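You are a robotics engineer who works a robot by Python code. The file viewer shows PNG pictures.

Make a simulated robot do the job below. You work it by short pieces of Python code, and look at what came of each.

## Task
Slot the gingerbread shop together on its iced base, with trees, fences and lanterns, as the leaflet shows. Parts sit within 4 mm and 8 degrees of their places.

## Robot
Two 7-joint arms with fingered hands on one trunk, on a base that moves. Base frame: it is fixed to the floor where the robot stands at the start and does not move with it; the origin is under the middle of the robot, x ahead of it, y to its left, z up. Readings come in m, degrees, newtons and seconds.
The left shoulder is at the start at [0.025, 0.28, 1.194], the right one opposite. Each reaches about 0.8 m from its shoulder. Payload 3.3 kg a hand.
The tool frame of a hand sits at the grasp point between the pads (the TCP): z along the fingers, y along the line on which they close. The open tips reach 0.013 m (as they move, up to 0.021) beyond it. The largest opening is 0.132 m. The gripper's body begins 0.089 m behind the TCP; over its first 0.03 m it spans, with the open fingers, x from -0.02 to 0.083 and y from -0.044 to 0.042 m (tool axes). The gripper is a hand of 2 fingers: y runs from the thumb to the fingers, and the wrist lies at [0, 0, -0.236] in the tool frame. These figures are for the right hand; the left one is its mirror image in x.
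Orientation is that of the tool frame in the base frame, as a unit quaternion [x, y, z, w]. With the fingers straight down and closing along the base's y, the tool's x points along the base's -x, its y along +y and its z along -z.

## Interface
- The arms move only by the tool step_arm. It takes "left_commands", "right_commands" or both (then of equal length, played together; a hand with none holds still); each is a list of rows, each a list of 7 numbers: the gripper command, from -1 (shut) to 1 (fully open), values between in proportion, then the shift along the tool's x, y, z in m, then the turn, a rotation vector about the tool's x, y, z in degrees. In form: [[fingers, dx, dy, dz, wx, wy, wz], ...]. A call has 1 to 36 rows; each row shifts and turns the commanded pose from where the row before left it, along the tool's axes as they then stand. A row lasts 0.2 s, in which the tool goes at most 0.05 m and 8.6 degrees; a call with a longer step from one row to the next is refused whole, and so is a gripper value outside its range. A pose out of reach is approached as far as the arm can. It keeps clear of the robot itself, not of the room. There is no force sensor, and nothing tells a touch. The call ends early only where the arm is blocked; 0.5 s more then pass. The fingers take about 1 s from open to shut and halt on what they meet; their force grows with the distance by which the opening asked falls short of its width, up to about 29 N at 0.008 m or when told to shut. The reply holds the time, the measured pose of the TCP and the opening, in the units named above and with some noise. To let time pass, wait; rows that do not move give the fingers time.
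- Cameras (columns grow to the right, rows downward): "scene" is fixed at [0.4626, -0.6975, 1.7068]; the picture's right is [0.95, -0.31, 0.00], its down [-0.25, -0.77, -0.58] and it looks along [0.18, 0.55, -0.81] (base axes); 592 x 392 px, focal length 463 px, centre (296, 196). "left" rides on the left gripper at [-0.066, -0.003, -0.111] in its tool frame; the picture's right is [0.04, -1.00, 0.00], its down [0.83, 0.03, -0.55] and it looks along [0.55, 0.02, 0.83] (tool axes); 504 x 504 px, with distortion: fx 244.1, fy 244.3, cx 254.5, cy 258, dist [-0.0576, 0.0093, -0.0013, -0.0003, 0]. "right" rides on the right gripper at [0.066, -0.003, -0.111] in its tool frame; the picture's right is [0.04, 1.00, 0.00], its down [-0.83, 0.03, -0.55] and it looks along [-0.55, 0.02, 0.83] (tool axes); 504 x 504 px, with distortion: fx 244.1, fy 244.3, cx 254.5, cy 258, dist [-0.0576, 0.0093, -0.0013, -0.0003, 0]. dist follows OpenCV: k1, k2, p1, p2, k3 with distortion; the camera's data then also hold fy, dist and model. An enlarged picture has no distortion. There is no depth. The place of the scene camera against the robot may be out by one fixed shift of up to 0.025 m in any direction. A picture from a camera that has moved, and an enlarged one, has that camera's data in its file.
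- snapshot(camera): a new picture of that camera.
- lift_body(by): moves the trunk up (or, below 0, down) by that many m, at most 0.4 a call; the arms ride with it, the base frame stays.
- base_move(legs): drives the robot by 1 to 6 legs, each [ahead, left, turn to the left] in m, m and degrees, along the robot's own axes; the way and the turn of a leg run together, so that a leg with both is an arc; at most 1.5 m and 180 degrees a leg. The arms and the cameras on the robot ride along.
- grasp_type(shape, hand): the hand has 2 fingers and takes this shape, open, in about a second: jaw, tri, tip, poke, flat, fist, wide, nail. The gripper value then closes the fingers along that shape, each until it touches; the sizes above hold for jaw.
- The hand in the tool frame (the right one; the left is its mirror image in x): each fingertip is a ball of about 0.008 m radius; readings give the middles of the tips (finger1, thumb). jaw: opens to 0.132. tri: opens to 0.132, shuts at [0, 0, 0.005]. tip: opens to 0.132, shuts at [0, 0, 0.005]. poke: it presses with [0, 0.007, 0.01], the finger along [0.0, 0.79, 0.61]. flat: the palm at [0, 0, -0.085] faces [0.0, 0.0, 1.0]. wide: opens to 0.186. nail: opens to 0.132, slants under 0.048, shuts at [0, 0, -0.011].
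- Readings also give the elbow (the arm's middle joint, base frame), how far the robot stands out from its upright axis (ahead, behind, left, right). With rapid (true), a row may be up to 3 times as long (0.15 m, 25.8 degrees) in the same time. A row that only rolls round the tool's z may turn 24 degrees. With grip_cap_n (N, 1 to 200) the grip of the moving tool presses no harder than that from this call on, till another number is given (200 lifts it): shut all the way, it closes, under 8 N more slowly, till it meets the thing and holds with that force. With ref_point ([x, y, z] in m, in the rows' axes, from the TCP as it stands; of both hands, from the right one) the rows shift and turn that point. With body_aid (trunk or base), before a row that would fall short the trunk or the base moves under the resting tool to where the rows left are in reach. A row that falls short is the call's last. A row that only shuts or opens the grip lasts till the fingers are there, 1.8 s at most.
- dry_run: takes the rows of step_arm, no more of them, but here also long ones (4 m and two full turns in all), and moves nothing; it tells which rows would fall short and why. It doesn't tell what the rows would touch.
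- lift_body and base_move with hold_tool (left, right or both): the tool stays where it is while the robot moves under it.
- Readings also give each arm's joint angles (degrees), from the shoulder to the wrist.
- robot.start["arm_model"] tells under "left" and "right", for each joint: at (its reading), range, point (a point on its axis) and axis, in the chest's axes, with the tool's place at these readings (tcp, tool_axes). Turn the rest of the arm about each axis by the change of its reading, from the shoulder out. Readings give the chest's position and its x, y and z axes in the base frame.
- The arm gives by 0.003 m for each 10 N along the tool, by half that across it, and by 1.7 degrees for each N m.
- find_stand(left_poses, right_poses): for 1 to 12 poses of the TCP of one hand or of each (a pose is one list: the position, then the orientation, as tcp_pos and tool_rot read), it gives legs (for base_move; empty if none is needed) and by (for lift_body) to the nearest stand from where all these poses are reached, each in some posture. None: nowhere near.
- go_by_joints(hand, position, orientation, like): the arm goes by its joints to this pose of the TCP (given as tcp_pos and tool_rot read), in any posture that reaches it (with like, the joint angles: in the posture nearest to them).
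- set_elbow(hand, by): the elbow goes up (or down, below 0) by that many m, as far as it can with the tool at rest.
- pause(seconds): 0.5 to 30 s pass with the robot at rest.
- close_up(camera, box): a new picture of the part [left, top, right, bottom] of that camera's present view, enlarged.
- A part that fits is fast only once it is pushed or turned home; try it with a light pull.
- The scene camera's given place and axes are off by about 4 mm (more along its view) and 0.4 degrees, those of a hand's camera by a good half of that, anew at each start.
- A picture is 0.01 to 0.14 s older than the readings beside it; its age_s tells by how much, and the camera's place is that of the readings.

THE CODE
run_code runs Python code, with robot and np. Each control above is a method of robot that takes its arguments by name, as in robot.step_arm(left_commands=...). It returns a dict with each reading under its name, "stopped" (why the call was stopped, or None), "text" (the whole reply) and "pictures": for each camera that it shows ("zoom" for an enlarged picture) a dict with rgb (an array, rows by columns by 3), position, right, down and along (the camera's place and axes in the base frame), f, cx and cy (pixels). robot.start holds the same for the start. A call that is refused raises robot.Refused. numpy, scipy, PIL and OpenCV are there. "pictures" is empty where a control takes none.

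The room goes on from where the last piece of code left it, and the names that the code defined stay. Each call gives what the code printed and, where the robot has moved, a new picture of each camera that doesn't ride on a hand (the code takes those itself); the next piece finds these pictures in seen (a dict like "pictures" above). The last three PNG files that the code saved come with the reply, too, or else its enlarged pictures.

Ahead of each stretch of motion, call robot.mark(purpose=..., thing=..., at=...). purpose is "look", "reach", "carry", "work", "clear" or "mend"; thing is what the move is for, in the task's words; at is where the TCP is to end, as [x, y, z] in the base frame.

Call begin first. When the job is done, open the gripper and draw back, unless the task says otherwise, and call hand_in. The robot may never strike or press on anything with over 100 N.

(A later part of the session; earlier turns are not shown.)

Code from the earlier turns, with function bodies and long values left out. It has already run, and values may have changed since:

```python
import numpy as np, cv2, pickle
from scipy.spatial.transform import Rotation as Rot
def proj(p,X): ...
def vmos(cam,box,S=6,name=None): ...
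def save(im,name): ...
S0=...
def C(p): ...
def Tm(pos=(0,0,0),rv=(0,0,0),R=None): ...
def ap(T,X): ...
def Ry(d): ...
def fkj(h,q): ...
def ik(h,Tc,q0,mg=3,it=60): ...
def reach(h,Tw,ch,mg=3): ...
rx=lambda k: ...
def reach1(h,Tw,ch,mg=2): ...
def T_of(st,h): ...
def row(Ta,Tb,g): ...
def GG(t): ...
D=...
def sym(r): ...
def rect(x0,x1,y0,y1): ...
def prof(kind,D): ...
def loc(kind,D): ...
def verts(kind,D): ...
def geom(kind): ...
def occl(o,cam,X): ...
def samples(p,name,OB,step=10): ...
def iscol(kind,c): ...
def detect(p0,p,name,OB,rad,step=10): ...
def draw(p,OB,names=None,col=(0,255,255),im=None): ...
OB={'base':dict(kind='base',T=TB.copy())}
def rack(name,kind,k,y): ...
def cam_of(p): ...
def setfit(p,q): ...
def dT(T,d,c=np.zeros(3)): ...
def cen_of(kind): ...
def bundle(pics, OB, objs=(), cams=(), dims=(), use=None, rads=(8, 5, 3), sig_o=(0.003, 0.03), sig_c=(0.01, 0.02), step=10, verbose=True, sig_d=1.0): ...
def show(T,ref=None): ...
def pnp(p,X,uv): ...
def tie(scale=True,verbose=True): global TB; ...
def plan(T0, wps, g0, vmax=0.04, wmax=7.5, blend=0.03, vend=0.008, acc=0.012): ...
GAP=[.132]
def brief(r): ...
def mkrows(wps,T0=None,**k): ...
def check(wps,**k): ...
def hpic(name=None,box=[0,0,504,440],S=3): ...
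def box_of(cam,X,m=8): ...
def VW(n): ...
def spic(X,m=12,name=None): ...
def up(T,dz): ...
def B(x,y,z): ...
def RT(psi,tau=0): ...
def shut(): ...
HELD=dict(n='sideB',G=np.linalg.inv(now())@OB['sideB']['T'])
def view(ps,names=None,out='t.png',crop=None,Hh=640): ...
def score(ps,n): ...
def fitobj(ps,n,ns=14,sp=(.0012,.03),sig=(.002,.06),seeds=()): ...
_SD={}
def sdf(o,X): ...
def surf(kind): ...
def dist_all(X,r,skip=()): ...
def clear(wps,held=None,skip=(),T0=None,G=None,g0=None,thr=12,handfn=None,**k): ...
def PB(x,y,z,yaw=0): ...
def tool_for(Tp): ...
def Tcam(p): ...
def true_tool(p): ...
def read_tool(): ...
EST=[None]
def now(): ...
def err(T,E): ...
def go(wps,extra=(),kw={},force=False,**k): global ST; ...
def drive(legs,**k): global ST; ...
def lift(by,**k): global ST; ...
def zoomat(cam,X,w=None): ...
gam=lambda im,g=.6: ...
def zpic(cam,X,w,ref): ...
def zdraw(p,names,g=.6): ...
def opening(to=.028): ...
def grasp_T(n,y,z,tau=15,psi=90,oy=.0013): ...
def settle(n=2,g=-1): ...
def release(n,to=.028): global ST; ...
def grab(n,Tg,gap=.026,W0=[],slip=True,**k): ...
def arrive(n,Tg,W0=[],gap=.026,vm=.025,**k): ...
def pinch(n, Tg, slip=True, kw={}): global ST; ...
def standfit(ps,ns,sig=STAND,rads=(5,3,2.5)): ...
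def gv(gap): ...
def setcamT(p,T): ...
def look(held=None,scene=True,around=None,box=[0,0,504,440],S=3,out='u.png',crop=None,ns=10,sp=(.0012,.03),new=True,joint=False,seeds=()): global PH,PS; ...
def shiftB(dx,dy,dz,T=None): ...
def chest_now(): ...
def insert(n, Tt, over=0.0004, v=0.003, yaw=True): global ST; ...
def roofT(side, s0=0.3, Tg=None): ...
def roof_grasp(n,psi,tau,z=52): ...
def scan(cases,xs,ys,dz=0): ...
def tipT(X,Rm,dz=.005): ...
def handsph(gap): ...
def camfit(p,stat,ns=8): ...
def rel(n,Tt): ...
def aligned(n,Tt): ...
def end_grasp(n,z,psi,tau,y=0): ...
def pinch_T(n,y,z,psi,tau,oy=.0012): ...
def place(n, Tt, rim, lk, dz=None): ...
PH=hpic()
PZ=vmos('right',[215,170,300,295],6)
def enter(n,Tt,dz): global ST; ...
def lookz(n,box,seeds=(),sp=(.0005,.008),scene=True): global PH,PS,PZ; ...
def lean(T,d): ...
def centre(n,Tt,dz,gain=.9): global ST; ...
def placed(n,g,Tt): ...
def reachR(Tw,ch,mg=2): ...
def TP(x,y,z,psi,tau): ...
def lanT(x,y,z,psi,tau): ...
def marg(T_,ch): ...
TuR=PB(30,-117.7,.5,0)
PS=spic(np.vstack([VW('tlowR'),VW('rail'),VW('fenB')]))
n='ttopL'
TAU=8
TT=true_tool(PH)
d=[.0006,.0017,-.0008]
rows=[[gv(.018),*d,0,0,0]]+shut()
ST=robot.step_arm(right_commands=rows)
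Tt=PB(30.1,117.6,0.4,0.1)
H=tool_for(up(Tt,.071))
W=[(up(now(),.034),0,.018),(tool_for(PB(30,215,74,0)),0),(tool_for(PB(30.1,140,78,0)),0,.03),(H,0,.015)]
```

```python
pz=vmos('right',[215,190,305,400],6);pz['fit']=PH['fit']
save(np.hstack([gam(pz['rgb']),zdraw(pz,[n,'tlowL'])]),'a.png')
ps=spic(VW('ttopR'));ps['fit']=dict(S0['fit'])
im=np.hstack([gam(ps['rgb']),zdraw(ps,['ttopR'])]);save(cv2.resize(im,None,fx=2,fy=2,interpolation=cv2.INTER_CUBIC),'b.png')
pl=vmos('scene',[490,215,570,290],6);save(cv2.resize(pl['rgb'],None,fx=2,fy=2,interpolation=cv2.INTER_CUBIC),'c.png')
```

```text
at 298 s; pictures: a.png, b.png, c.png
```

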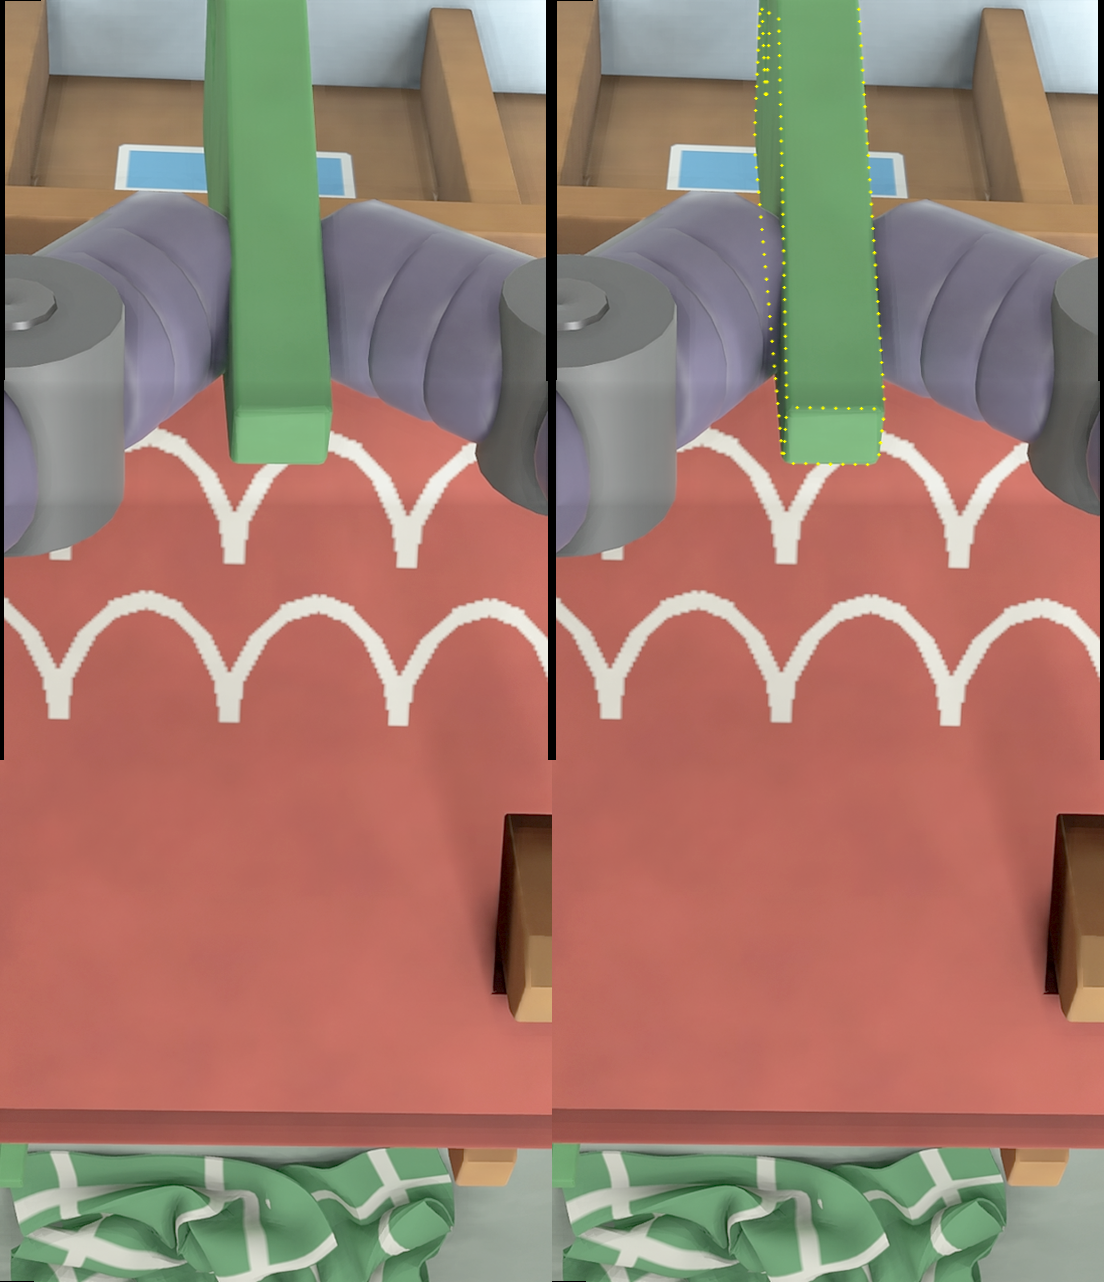

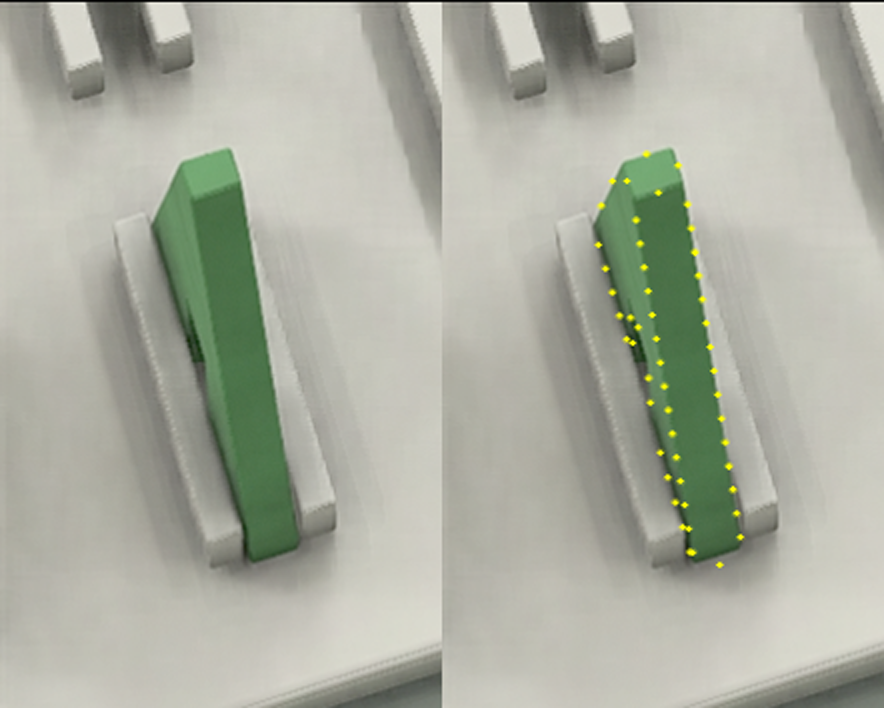

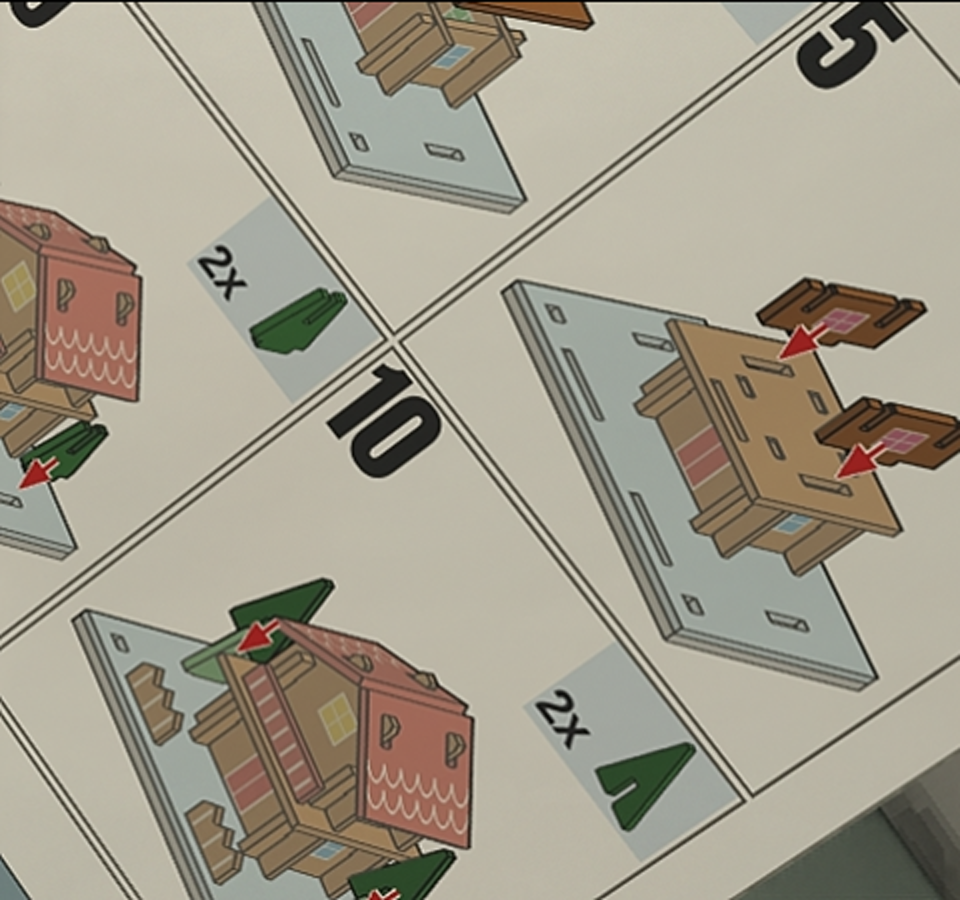

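```python
if 'prof0' not in globals(): prof0=prof
D['pC']=2.0
def prof(kind,D):
    if kind!='ttop':return prof0(kind,D)
    g=type('o',(),D);c=1.2;n=g.ns;k=(g.pW-g.pT)/g.pH
    return [sym([(n,g.pD),(n,c),(n+c,0),(g.pW-g.pC,0),(g.pW-k*g.pC,g.pC),(g.pT,g.pH)])]
_SD.pop('ttop',None)
T_keep=OB['ttopR']['T'].copy()
ps=spic(VW('ttopR'),m=8);ps['fit']=dict(S0['fit'])
# corner position by hand: profile along the slanted face
for pic,nm in[(ps,'ttopR')]:
    T=OB[nm]['T'];k=(D['pW']-D['pT'])/D['pH'];s=np.arange(-6,10,.25)
    X=ap(T,np.c_[0*s,-(D['pW']-k*s),s]/1000);uv=proj(cam_of(pic),X)-.5
    c=cv2.remap(pic['rgb'].astype(np.float32),uv[None,:,0].astype(np.float32),uv[None,:,1].astype(np.float32),cv2.INTER_LINEAR)[0]
    print([(float(a),int(b[0]),int(b[1])) for a,b in zip(s[::2],c[::2])])
    s=np.arange(84,104,.5);X=ap(T,np.c_[0*s,D['pT']+0*s,s]/1000);uv=proj(cam_of(pic),X)-.5
    c=cv2.remap(pic['rgb'].astype(np.float32),uv[None,:,0].astype(np.float32),uv[None,:,1].astype(np.float32),cv2.INTER_LINEAR)[0]
    print([(float(a),int(b[0]),int(b[1])) for a,b in zip(s[::2],c[::2])])
T0=OB[n]['T'].copy();G0=HELD['G'].copy();TT=true_tool(PH)
for pc in(1.2,2.,3.,4.,5.):
    D['pC']=pc;OB[n]['T']=dT(T0,[0,0,0,np.radians(1),0,0],OB[n]['piv'])
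    fitobj([PH,PS],n,3,(.0005,.012))
```

```text
[(-6.0, 121, 118), (-5.5, 117, 114), (-5.0, 113, 111), (-4.5, 112, 109), (-4.0, 107, 106), (-3.5, 103, 102), (-3.0, 100, 100), (-2.5, 99, 98), (-2.0, 97, 96), (-1.5, 93, 92), (-1.0, 88, 87), (-0.5, 84, 83), (0.0, 79, 78), (0.5, 75, 73), (1.0, 72, 71), (1.5, 72, 72), (2.0, 59, 64), (2.5, 32, 42), (3.0, 19, 36), (3.5, 19, 40), (4.0, 23, 45), (4.5, 26, 49), (5.0, 28, 52), (5.5, 29, 54), (6.0, 29, 55), (6.5, 29, 56), (7.0, 31, 57), (7.5, 31, 58), (8.0, 31, 58), (8.5, 31, 59), (9.0, 32, 60), (9.5, 33, 61)]
[(84.0, 70, 128), (85.0, 71, 129), (86.0, 69, 128), (87.0, 69, 128), (88.0, 69, 129), (89.0, 70, 130), (90.0, 69, 129), (91.0, 68, 130), (92.0, 67, 128), (93.0, 77, 129), (94.0, 136, 164), (95.0, 177, 185), (96.0, 177, 178), (97.0, 179, 179), (98.0, 179, 179), (99.0, 177, 178), (100.0, 180, 181), (101.0, 182, 182), (102.0, 182, 182), (103.0, 181, 181)]
 fit ttopL 26.9 116.6 72.5 | -0.92 1.65 -0.29  scores [210, 209, 209] of 287  sd [0.03 0.16 0.2  0.33 0.05 0.12] med [0.24, 0.35]
 fit ttopL 26.9 116.6 72.5 | -0.93 1.64 -0.29  scores [211, 211, 211] of 285  sd [0.03 0.16 0.2  0.33 0.05 0.12] med [0.25, 0.36]
 fit ttopL 26.8 117.3 71.9 | -0.15 1.70 -0.27  scores [212, 212, 212] of 288  sd [0.04 0.26 0.33 0.2  0.05 0.12] med [0.27, 0.36]
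 fit ttopL 26.8 117.8 71.5 | 0.47 1.74 -0.25  scores [210, 209, 209] of 287  sd [0.04 0.28 0.35 0.21 0.05 0.13] med [0.32, 0.37]
 fit ttopL 26.8 118.5 71.3 | 1.00 1.77 -0.18  scores [201, 182, 168] of 286  sd [0.04 0.3  0.36 0.23 0.05 0.13] med [0.32, 0.5]
at 298 s; pictures: 2348_zoom.png
```

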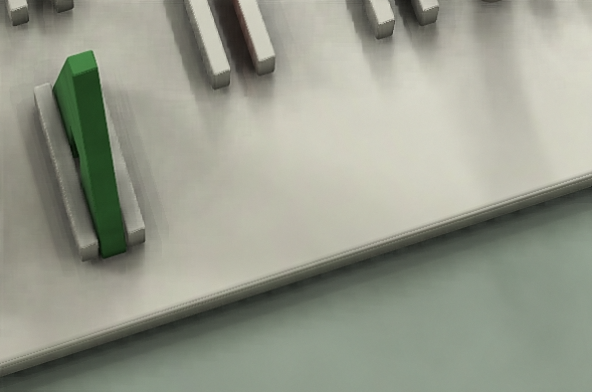

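```python
D['pC']=2.3
OB[n]['T']=dT(T0,[0,0,0,np.radians(.8),0,0],OB[n]['piv'])
fitobj([PH,PS],n,4,(.0005,.01))
pz=vmos('right',[180,120,330,230],6);pz['fit']=PH['fit']
standfit([PH,pz],['tlowL'],sig=(.001,.001,1e-5,.01,.01,.02))
HELD['G']=np.linalg.inv(TT)@OB[n]['T'];print(show(OB[n]['T']))
save(np.hstack([gam(pz['rgb']),zdraw(pz,[n,'tlowL'])]),'a.png')
```

```text
fit ttopL 26.9 116.6 72.5 | -0.93 1.65 -0.29  scores [209, 209, 209, 209] of 284  sd [0.03 0.16 0.2  0.33 0.05 0.12] med [0.24, 0.35]
  tlowL 30.1 117.8 -7.2 | -0.12 0.04 89.97 [(90, 0.42), (196, 0.5)]
26.9 116.6 72.5 | -0.93 1.65 -0.29
at 298 s; pictures: a.png
```

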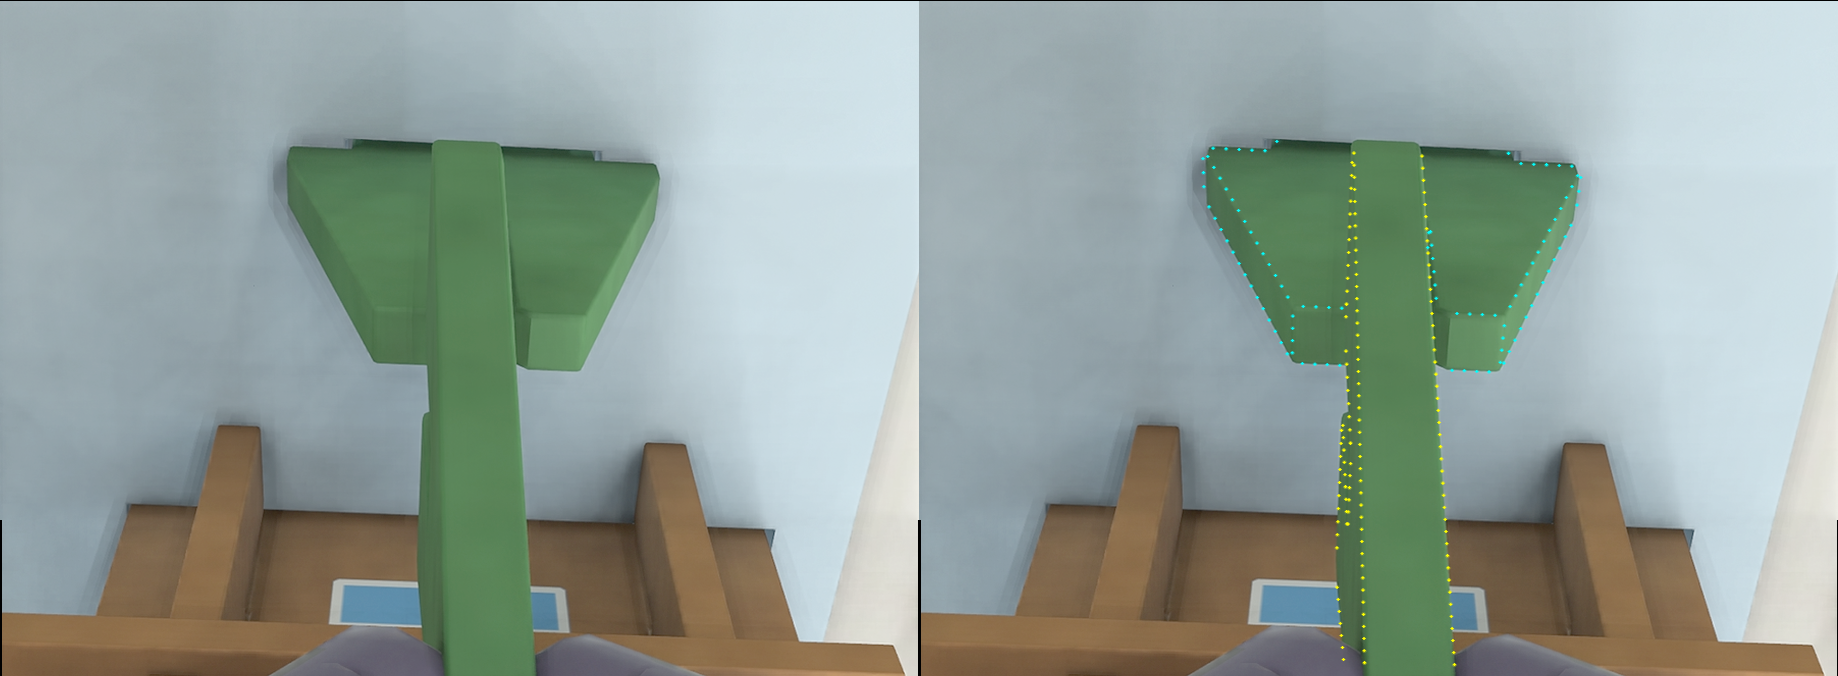

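```python
Tt=PB(30.1,117.8,0.4,0)
W=[(tool_for(up(Tt,.068)),0,.004),(tool_for(up(Tt,.038)),0,.007)]
go(W,extra=settle(2),blend=.002,vend=.003)
look(n,scene=True,sp=(.0006,.01));rel(n,Tt)
```

```text
go t 299.8 rows 9 miss [ 1.1  1.2 -0.3] [ 0.02 -0.06  0.17] gap 0.0045 q [115, 18, -120, 129, -67, 4, -165] 
 cam n 836 med 0.61 scores [598, 597] of 1451 sd [0.12 0.11 0.09]
 fit ttopL 32.4 117.6 39.1 | -0.16 -1.23 3.59  scores [194, 184, 184, 184, 184] of 243  sd [0.04 0.22 0.2  0.59 0.08 0.25] med [0.2, 0.76]
 slip 1.8 -0.2 0.2 | -0.35 -1.10 3.33
 tool 29.4 118.8 119.2 | 177.45 7.52 90.57  vs plan [ 0.3 -0.3  0.5] [ 0.19 -0.12  0.26]
 rel ttopL [ 1.3 -0.1 38.7] [-0.13 -1.23  3.59]
at 300 s; pictures: scene, u.png
```

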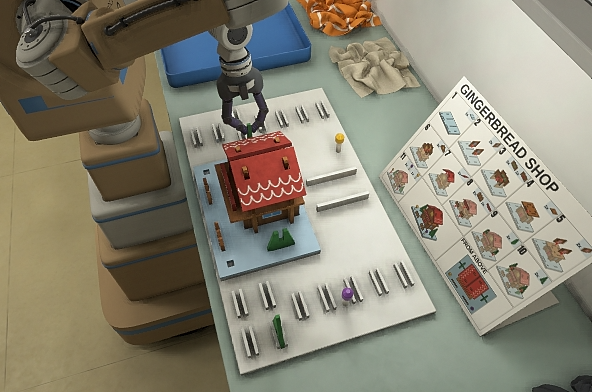

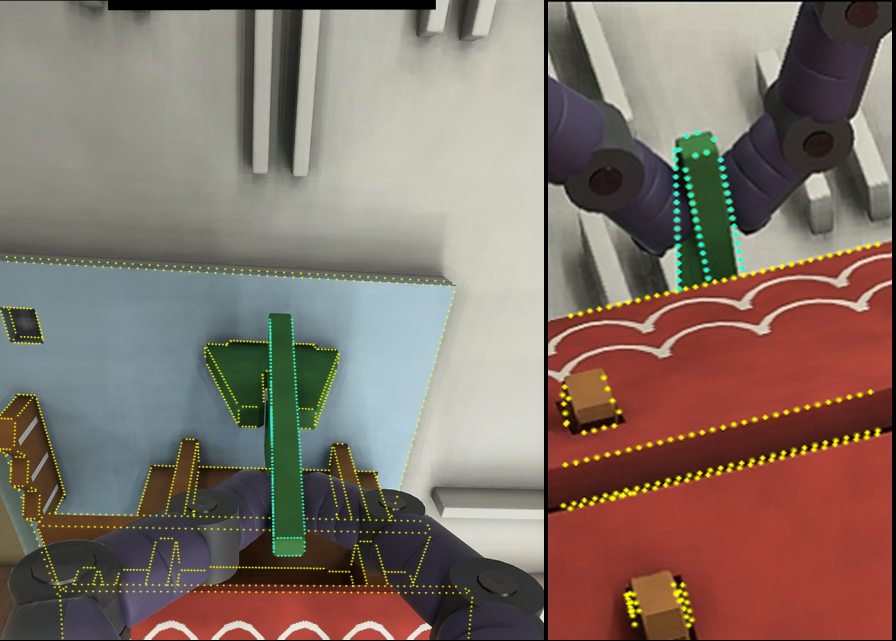

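```python
slip=Tm([.0018,-.0002,.0002],R=Rot.from_euler('xyz',[-.35,-1.10,3.33],degrees=True).as_matrix())
HELD['G']=HELD['G']@np.linalg.inv(slip);GK=HELD['G'].copy()
OB[n]['T']=now()@HELD['G'];print(show(OB[n]['T']))
pz=vmos('right',[180,120,330,270],6);pz['fit']=PH['fit']
standfit([PH,pz],['tlowL'],sig=(.001,.001,1e-5,.01,.01,.02))
save(np.hstack([gam(pz['rgb']),zdraw(pz,[n,'tlowL'])]),'a.png')
```

```text
30.6 117.8 38.9 | 0.20 -0.11 0.27
  tlowL 30.4 118.2 -7.2 | -0.14 -0.65 90.11 [(113, 0.37), (214, 0.44)]
at 300 s; pictures: a.png
```

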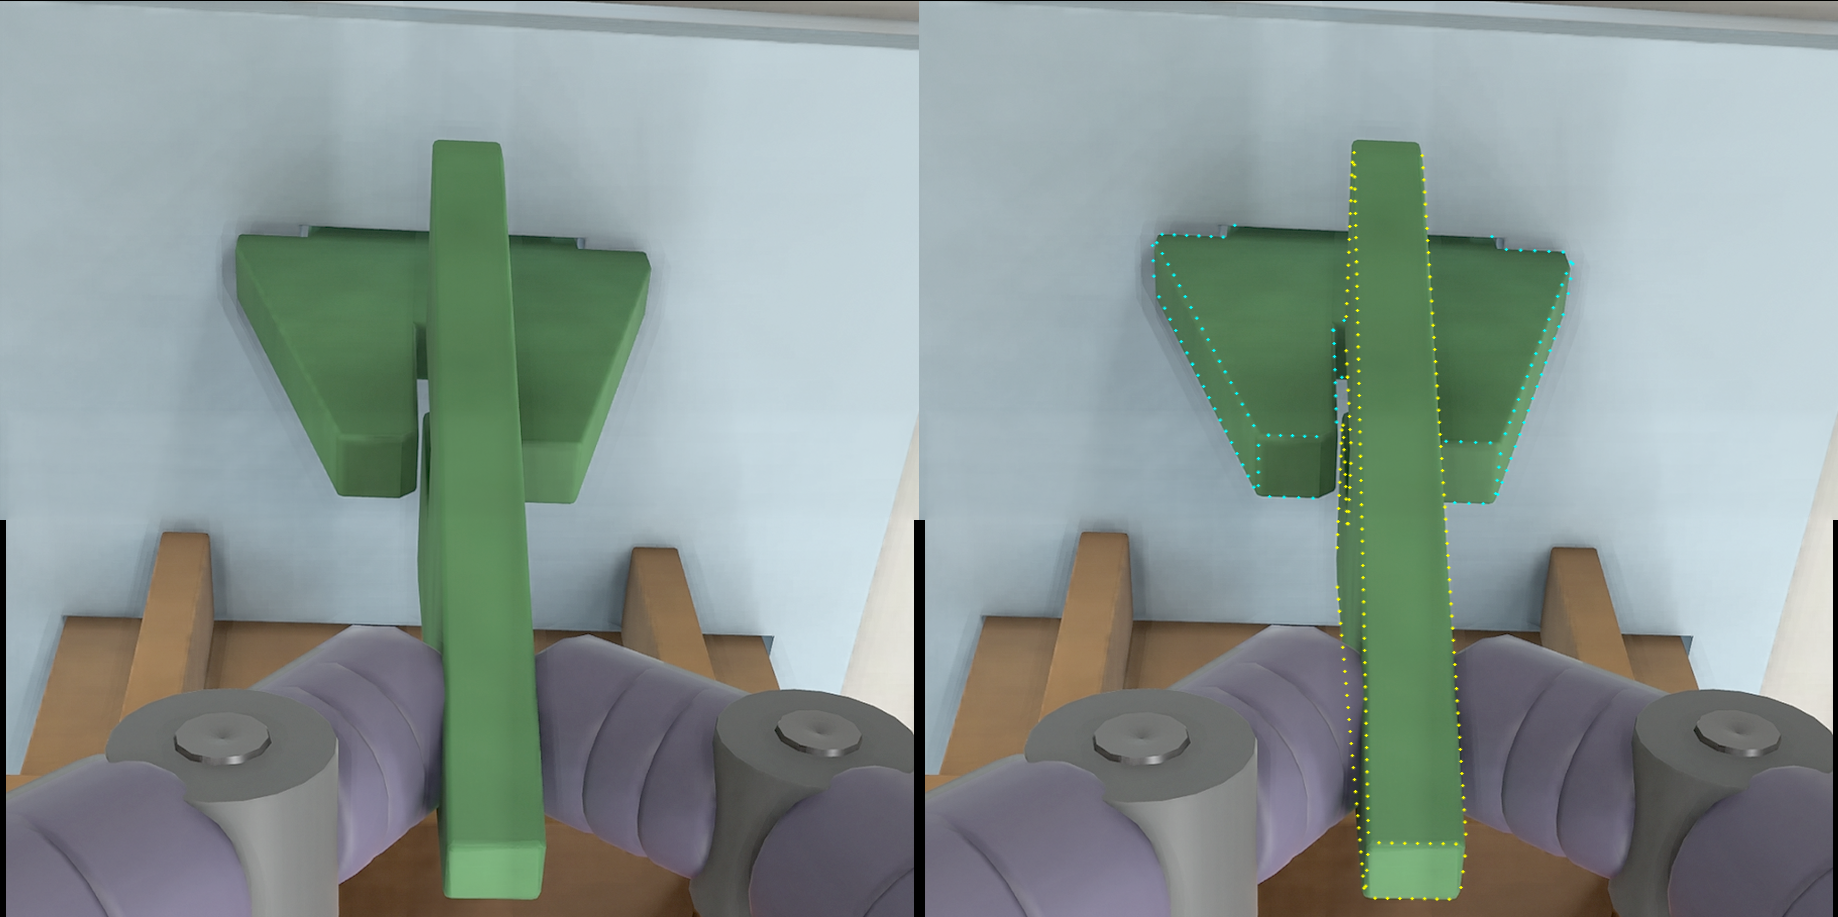

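```python
def lookG(box=[180,120,330,270],names=None,nm=None):
    global PH,PZ
    nm=nm or HELD['n']
    PH=hpic();OB[nm]['T']=now()@HELD['G'];camfit(PH,[k for k in OB if k!=nm]);TT=true_tool(PH);print(' tool vs plan',err(TT,now()));EST[0]=TT
    OB[nm]['T']=TT@HELD['G'];print(' part',show(OB[nm]['T']))
    PZ=vmos('right',box,6);PZ['fit']=PH['fit'];save(np.hstack([gam(PZ['rgb']),zdraw(PZ,names or [nm])]),'a.png')
go([(shiftB(-.2,0,-11.5),0,.003)],extra=settle(1),vend=.002)
lookG(names=[n,'tlowL'])
```

```text
go t 301.1 rows 5 miss [ 0.5  1.7 -0.5] [-0.15  0.12 -0.11] gap 0.0045 q [113, 17, -121, 128, -66, 2, -165] 
 cam n 739 med 0.58 scores [557, 555, 555, 553] of 1420 sd [0.11 0.11 0.08]
 tool vs plan [-0.   0.2 -0.4] [-0.01 -0.01  0.  ]
 part 30.4 118.0 26.9 | 0.19 -0.13 0.27
at 301 s; pictures: scene, a.png
```

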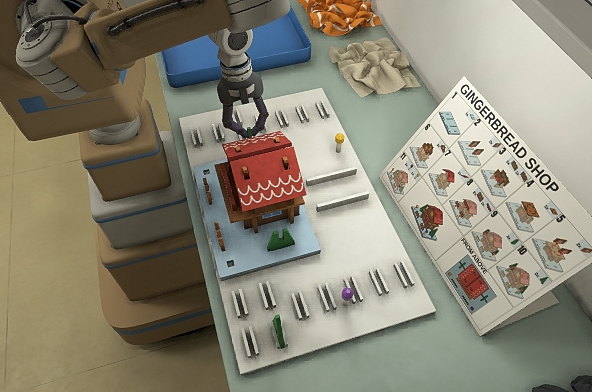

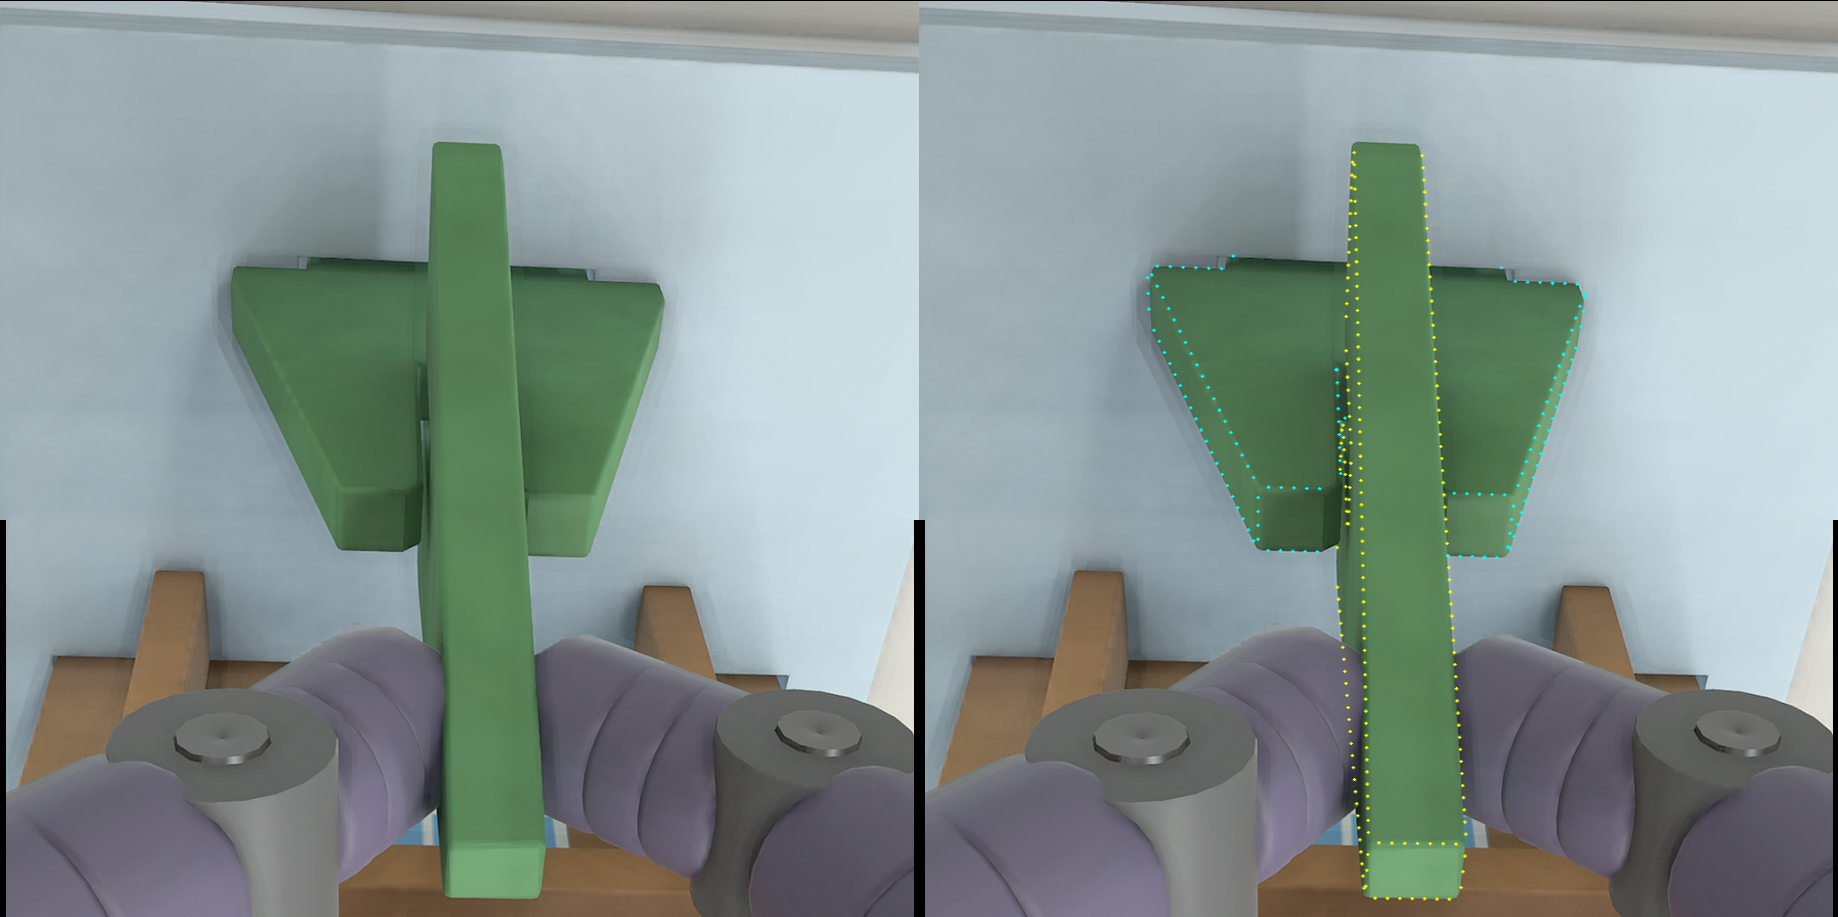

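```python
Th=shiftB(-.1,-.1,-26.9)
go([(up(Th,.004),0,.006),(Th,0,.002)],extra=settle(1),vend=.0015,blend=0)
lookG(names=[n,'tlowL'])
```

```text
go t 302.6 rows 7 miss [-0.8  1.3  0.2] [-0.06  0.08 -0.03] gap 0.0045 q [109, 16, -123, 126, -66, -2, -166] 
 cam n 699 med 0.71 scores [494, 493, 493, 492] of 1396 sd [0.11 0.16 0.08]
 tool vs plan [-0.  -0.4  0.5] [-0.06 -0.02  0.01]
 part 30.3 117.4 0.5 | 0.13 -0.15 0.28
at 303 s; pictures: scene, a.png
```

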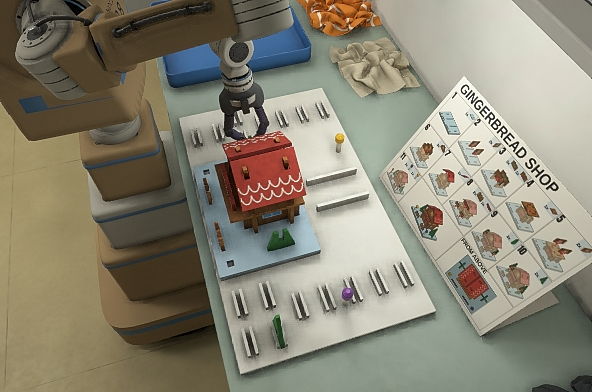

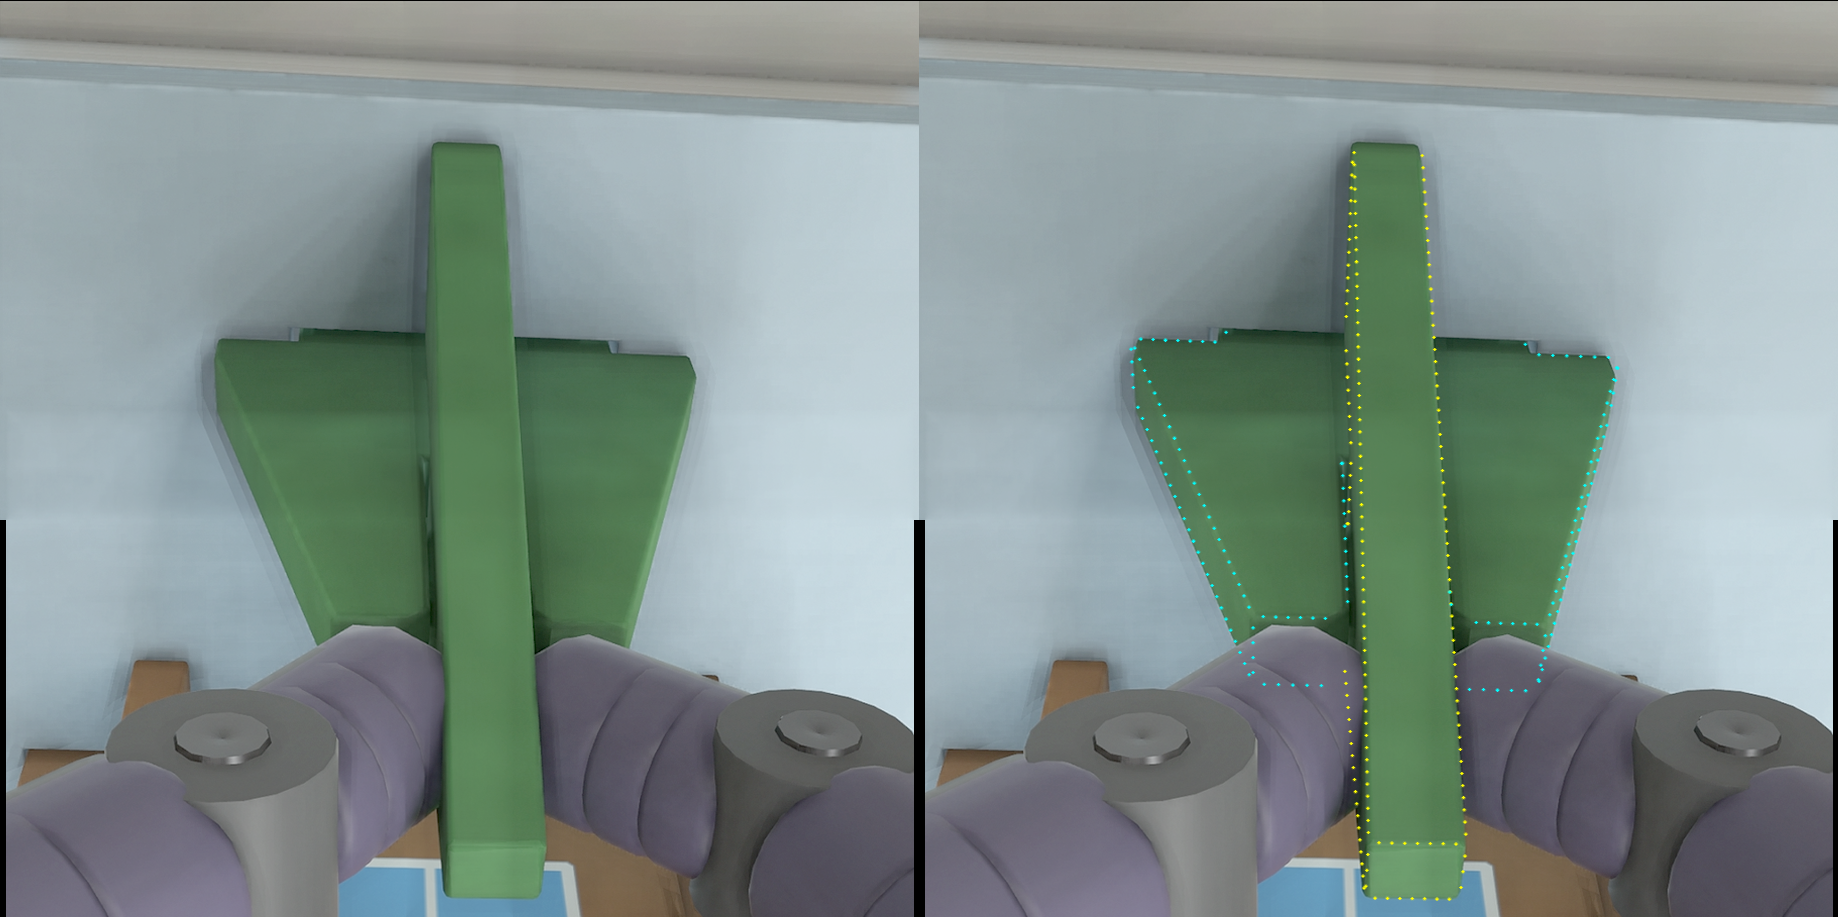

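```python
OB[n].pop('piv',None)
n='ttopR';TAU=15
ps=spic(VW(n));ps['fit']=dict(S0['fit']);OB[n]['piv']=np.zeros(3)
standfit([ps],[n],sig=(.001,.001,1e-5,1e-5,.02,.02))
uR=pinch_T(n,0,77,90,TAU)
W=[(shiftB(0,6,38),.028,.022),(TP(32,110,200,255,3),.028),(TP(35,-50,207,185,0),.028),(TP(5,-200,150,115,11),.027),(shiftB(0,-5,42,uR),.026,.035),(shiftB(0,-2,18,uR),.026,.025),(uR,.026,.015)]
op=opening(.028)
GAP[0]=.028;clear(W,thr=16,blend=.025)
rows=op+mkrows(W,blend=.025)+settle(1,gv(.026));tx=robot.dry_run(right_commands=rows[:36])['text'];print(len(rows),tx.split('\n')[0])
```

```text
ttopR -26.0 -289.6 -17.4 | -0.00 0.03 0.16 [(100, 0.16)]
 clear(30 rows): hand-tlowL 10.1@1, hand-ttopL 9.3@1, hand-ttopR 7.9@29
35 right hand would fall short: row 26, 27 (row 26: joint 3, 5 at its end (1 is at the shoulder); short by 0.009 m and 4.0 degrees; another posture of the arm reaches the last pose; with body_aid the robot looks for a place from which the rows are in reach)
at 303 s; pictures: scene, 2425_zoom.png
```

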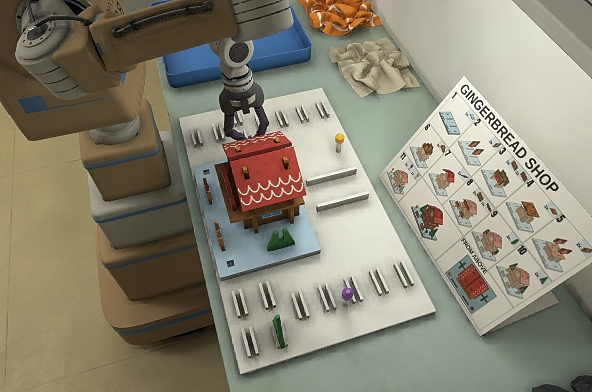

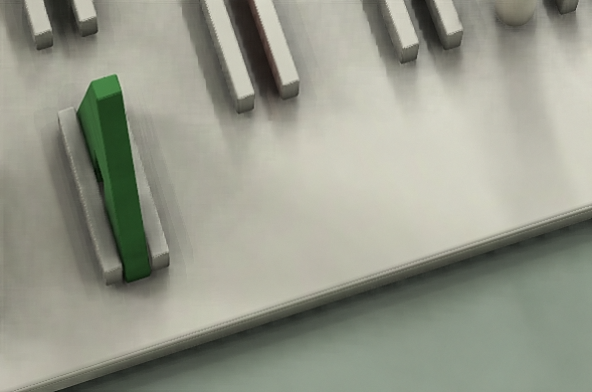

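```python
W=[(shiftB(0,6,38),.028,.022),(TP(32,110,200,255,3),.028),(TP(38,-55,200,180,0),.028),(TP(15,-150,135,120,8),.027),(TP(-24.7,-235,88,90,TAU),.026,.035),(shiftB(0,14,9,uR),.026,.025),(uR,.026,.015)]
clear(W,thr=16,blend=.025)
rows=op+mkrows(W,blend=.025)+settle(1,gv(.026));tx=robot.dry_run(right_commands=rows[:36])['text'];print(len(rows),tx.split('\n')[0])
ch=chest_now()
for T_ in[uR,up(uR,.025),shiftB(5,30,40,uR),shiftB(30,80,70,uR),shiftB(55,140,92,uR),placed(n,uR,up(TuR,.07)),placed(n,uR,TuR)]:
    print(marg(T_,ch),np.round(reachR(T_,ch)[0]))
```

```text
clear(31 rows): hand-tlowL 10.1@1, hand-ttopL 9.3@1, hand-roofA 12.2@13, hand-roofB 12.5@13, hand-ttopR 7.9@31
36 every row is in reach
8 [ 113.   80. -140.   61.  -72.   31. -109.]
5 [ 119.   81. -140.   61.  -79.   28. -112.]
-4 [ 132.   84. -145.   71.  -82.   23. -104.]
-9 [ 137.   81. -145.   84.  -82.   23.  -89.]
2 [ 138.   79. -139.   98.  -82.   22.  -72.]
5 [ 126.   80. -125.  105.  -82.   19.  -64.]
16 [ 113.   79. -127.  103.  -67.   14.  -66.]
at 303 s; pictures: scene
```

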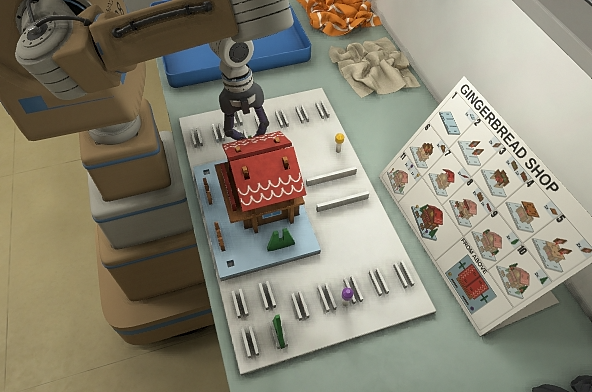

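```python
W=[(shiftB(0,6,38),.028,.022),(TP(32,110,204,255,3),.028),(TP(38,-55,205,180,0),.028),(TP(15,-150,135,120,8),.027),(TP(-24.7,-235,88,90,TAU),.026,.035),(shiftB(0,14,9,uR),.026,.025),(uR,.026,.015)]
clear(W,thr=16,blend=.025)
rows=op+mkrows(W,blend=.025)
if len(rows)<36:rows+=settle(1,gv(.026))
tx=robot.dry_run(right_commands=rows)['text'];print(len(rows),tx.split('\n')[0])
assert 'fall short' not in tx
robot.mark(purpose='reach',thing='right upper tree half',at=[float(v) for v in uR[:3,3]])
ST=robot.step_arm(right_commands=rows);EST[0]=uR.copy();GAP[0]=.026;HELD.clear()
print(ST['stopped'],err(read_tool(),uR),np.round(ST['right_joint angles']))
look(None,scene=True,around=['ttopR'])
print((np.linalg.inv(now())@pinch_T(n,0,77,90,TAU))[:3,3]*1000, ST['right_fingertips'])
```

```text
clear(31 rows): hand-tlowL 10.1@1, hand-ttopL 9.3@1, hand-ttopR 7.9@31
36 every row is in reach
None [-1.4  1.8 -1.7] [-0.19 -0.08 -0.09] [ 113.   82. -136.   63.  -74.   28. -109.]
 cam n 925 med 0.36 scores [813, 813] of 1369 sd [0.08 0.12 0.17]
 tool -26.4 -288.2 62.6 | -179.94 14.86 -90.10  vs plan [-1.6  2.5 -0.9] [-0.14 -0.05 -0.12]
[ 2.16875961 -1.61629459 -1.49342357] [[-0.0004, 0.021, 0.0048], [-0.0003, -0.0223, 0.0058]]
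at 312 s; pictures: scene, u.png
```

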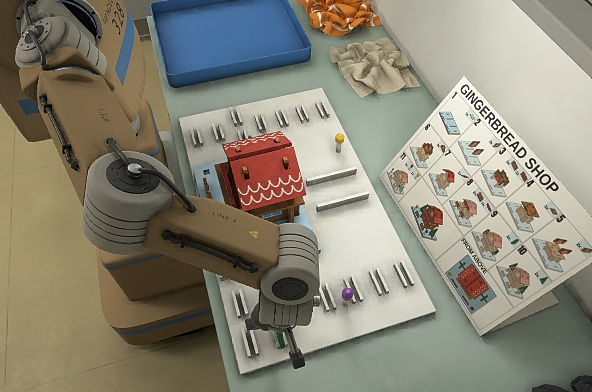

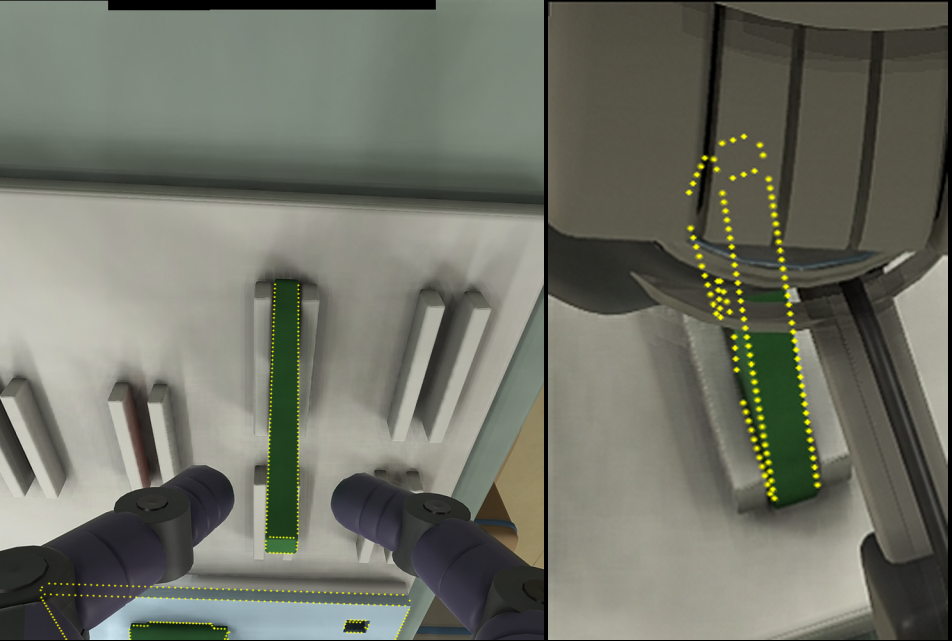

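```python
d=[.0020,-.0009,-.0013]
rows=[[gv(.018),*d,0,0,0]]+shut()
ST=robot.step_arm(right_commands=rows);EST[0]=now()@Tm(d);GAP[0]=0
print(ST['right_finger_gap'],ST['right_fingertips'],ST['stopped'])
HELD.update(n=n,G=np.linalg.inv(now())@OB[n]['T'])
look(n,scene=False,sp=(.0005,.008),ns=6)
print(show(OB[n]['T']), show(HELD['G'],np.eye(4)), show(GK,np.eye(4)))
Tt=PB(30.0,-118.4,0.4,-.2)
H=tool_for(up(Tt,.071))
W=[(up(now(),.026),0,.018),(tool_for(PB(15,-235,22,0)),0),(tool_for(PB(36,-175,58,0)),0),(tool_for(PB(32,-150,75,0)),0,.03),(H,0,.015)]
clear(W,held=n,thr=14,blend=.013);check(W,blend=.013)
```

```text
0.0042 [[-0.0001, 0.0103, 0.0046], [-0.0001, -0.008, 0.0045]] None
 cam n 727 med 0.35 scores [654, 653] of 1179 sd [0.3  0.18 0.26]
 fit ttopR -25.3 -292.4 -15.7 | -1.26 -1.03 -0.30  scores [153, 152, 150, 144, 143] of 220  sd [0.06 0.58 0.54 0.74 0.06 0.13] med [0.32]
 slip 0.5 -2.7 1.3 | -1.22 -1.08 -0.45
 tool -25.3 -290.5 63.7 | -179.96 14.81 -90.11  vs plan [ 0.2 -0.   0.4] [-0.05  0.02 -0.01]
-25.3 -292.4 -15.7 | -1.26 -1.03 -0.30 22.2 0.1 76.3 | 163.92 1.00 -90.09 9.5 -2.4 79.7 | -172.30 -2.48 90.32
 clear(10 rows): part-tray 4.9@1, part-tlowR 8.4@10
10 rows: every row is in reach
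at 313 s; pictures: scene, u.png
```

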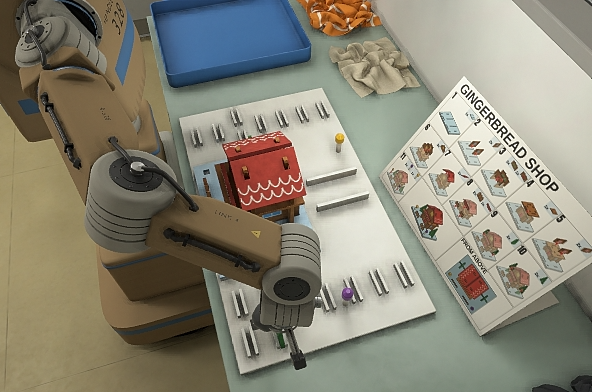

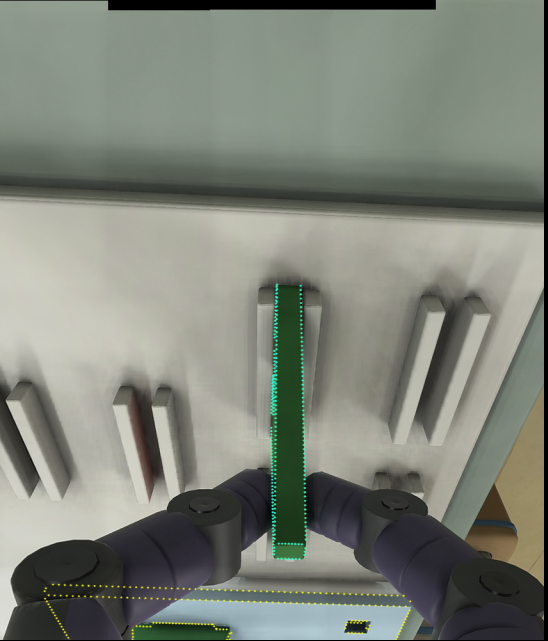

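```python
OB[n]['T']=PB(-25.5,-289.6,-17.4,0)@Tm(R=Ry(-1.));OB[n]['piv']=np.zeros(3)
o=bundle([PH],OB,objs=[n],use=[n],rads=(4,2.5),sig_o=(.001,.0002,.0002,.001,.02,.006),step=6)
print(show(OB[n]['T']))
HELD['G']=np.linalg.inv(now())@OB[n]['T'];GK=HELD['G'].copy()
H=tool_for(up(Tt,.071))
W=[(up(now(),.027),0,.018),(tool_for(PB(15,-235,22,0)),0),(tool_for(PB(36,-177,58,0)),0),(tool_for(PB(32,-152,76,0)),0,.03),(H,0,.015)]
clear(W,held=n,thr=14,blend=.013)
robot.mark(purpose='carry',thing='right upper tree half',at=[float(v) for v in tool_for(Tt)[:3,3]])
go(W,extra=settle(2),blend=.013)
lookG(box=[180,100,330,270],names=[n,'tlowR'])
PS=spic(np.vstack([VW(n),VW('tlowR')]));PS['fit']=dict(S0['fit']);save(np.hstack([gam(PS['rgb']),zdraw(PS,[n,'tlowR'])]),'b.png')
```

```text
pic 0 n 202 med 0.47;
-25.5 -289.7 -17.4 | 0.01 -0.96 -0.37
 clear(10 rows): part-tray 3.9@1, part-tlowR 8.4@10
go t 316.2 rows 12 miss [-0.7  1.   1.2] [ 0.25 -0.15 -0.2 ] gap 0.0041 q [133, 78, -131, 105, -82, 21, -63] 
 cam n 931 med 0.30 scores [845, 844, 566] of 1350 sd [0.13 0.13 0.1 ]
 tool vs plan [-0.8  0.8  1.1] [ 0.26 -0.13 -0.19]
 part 29.4 -117.3 72.5 | 0.26 -0.12 -0.39
at 316 s; pictures: scene, a.png, b.png
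```

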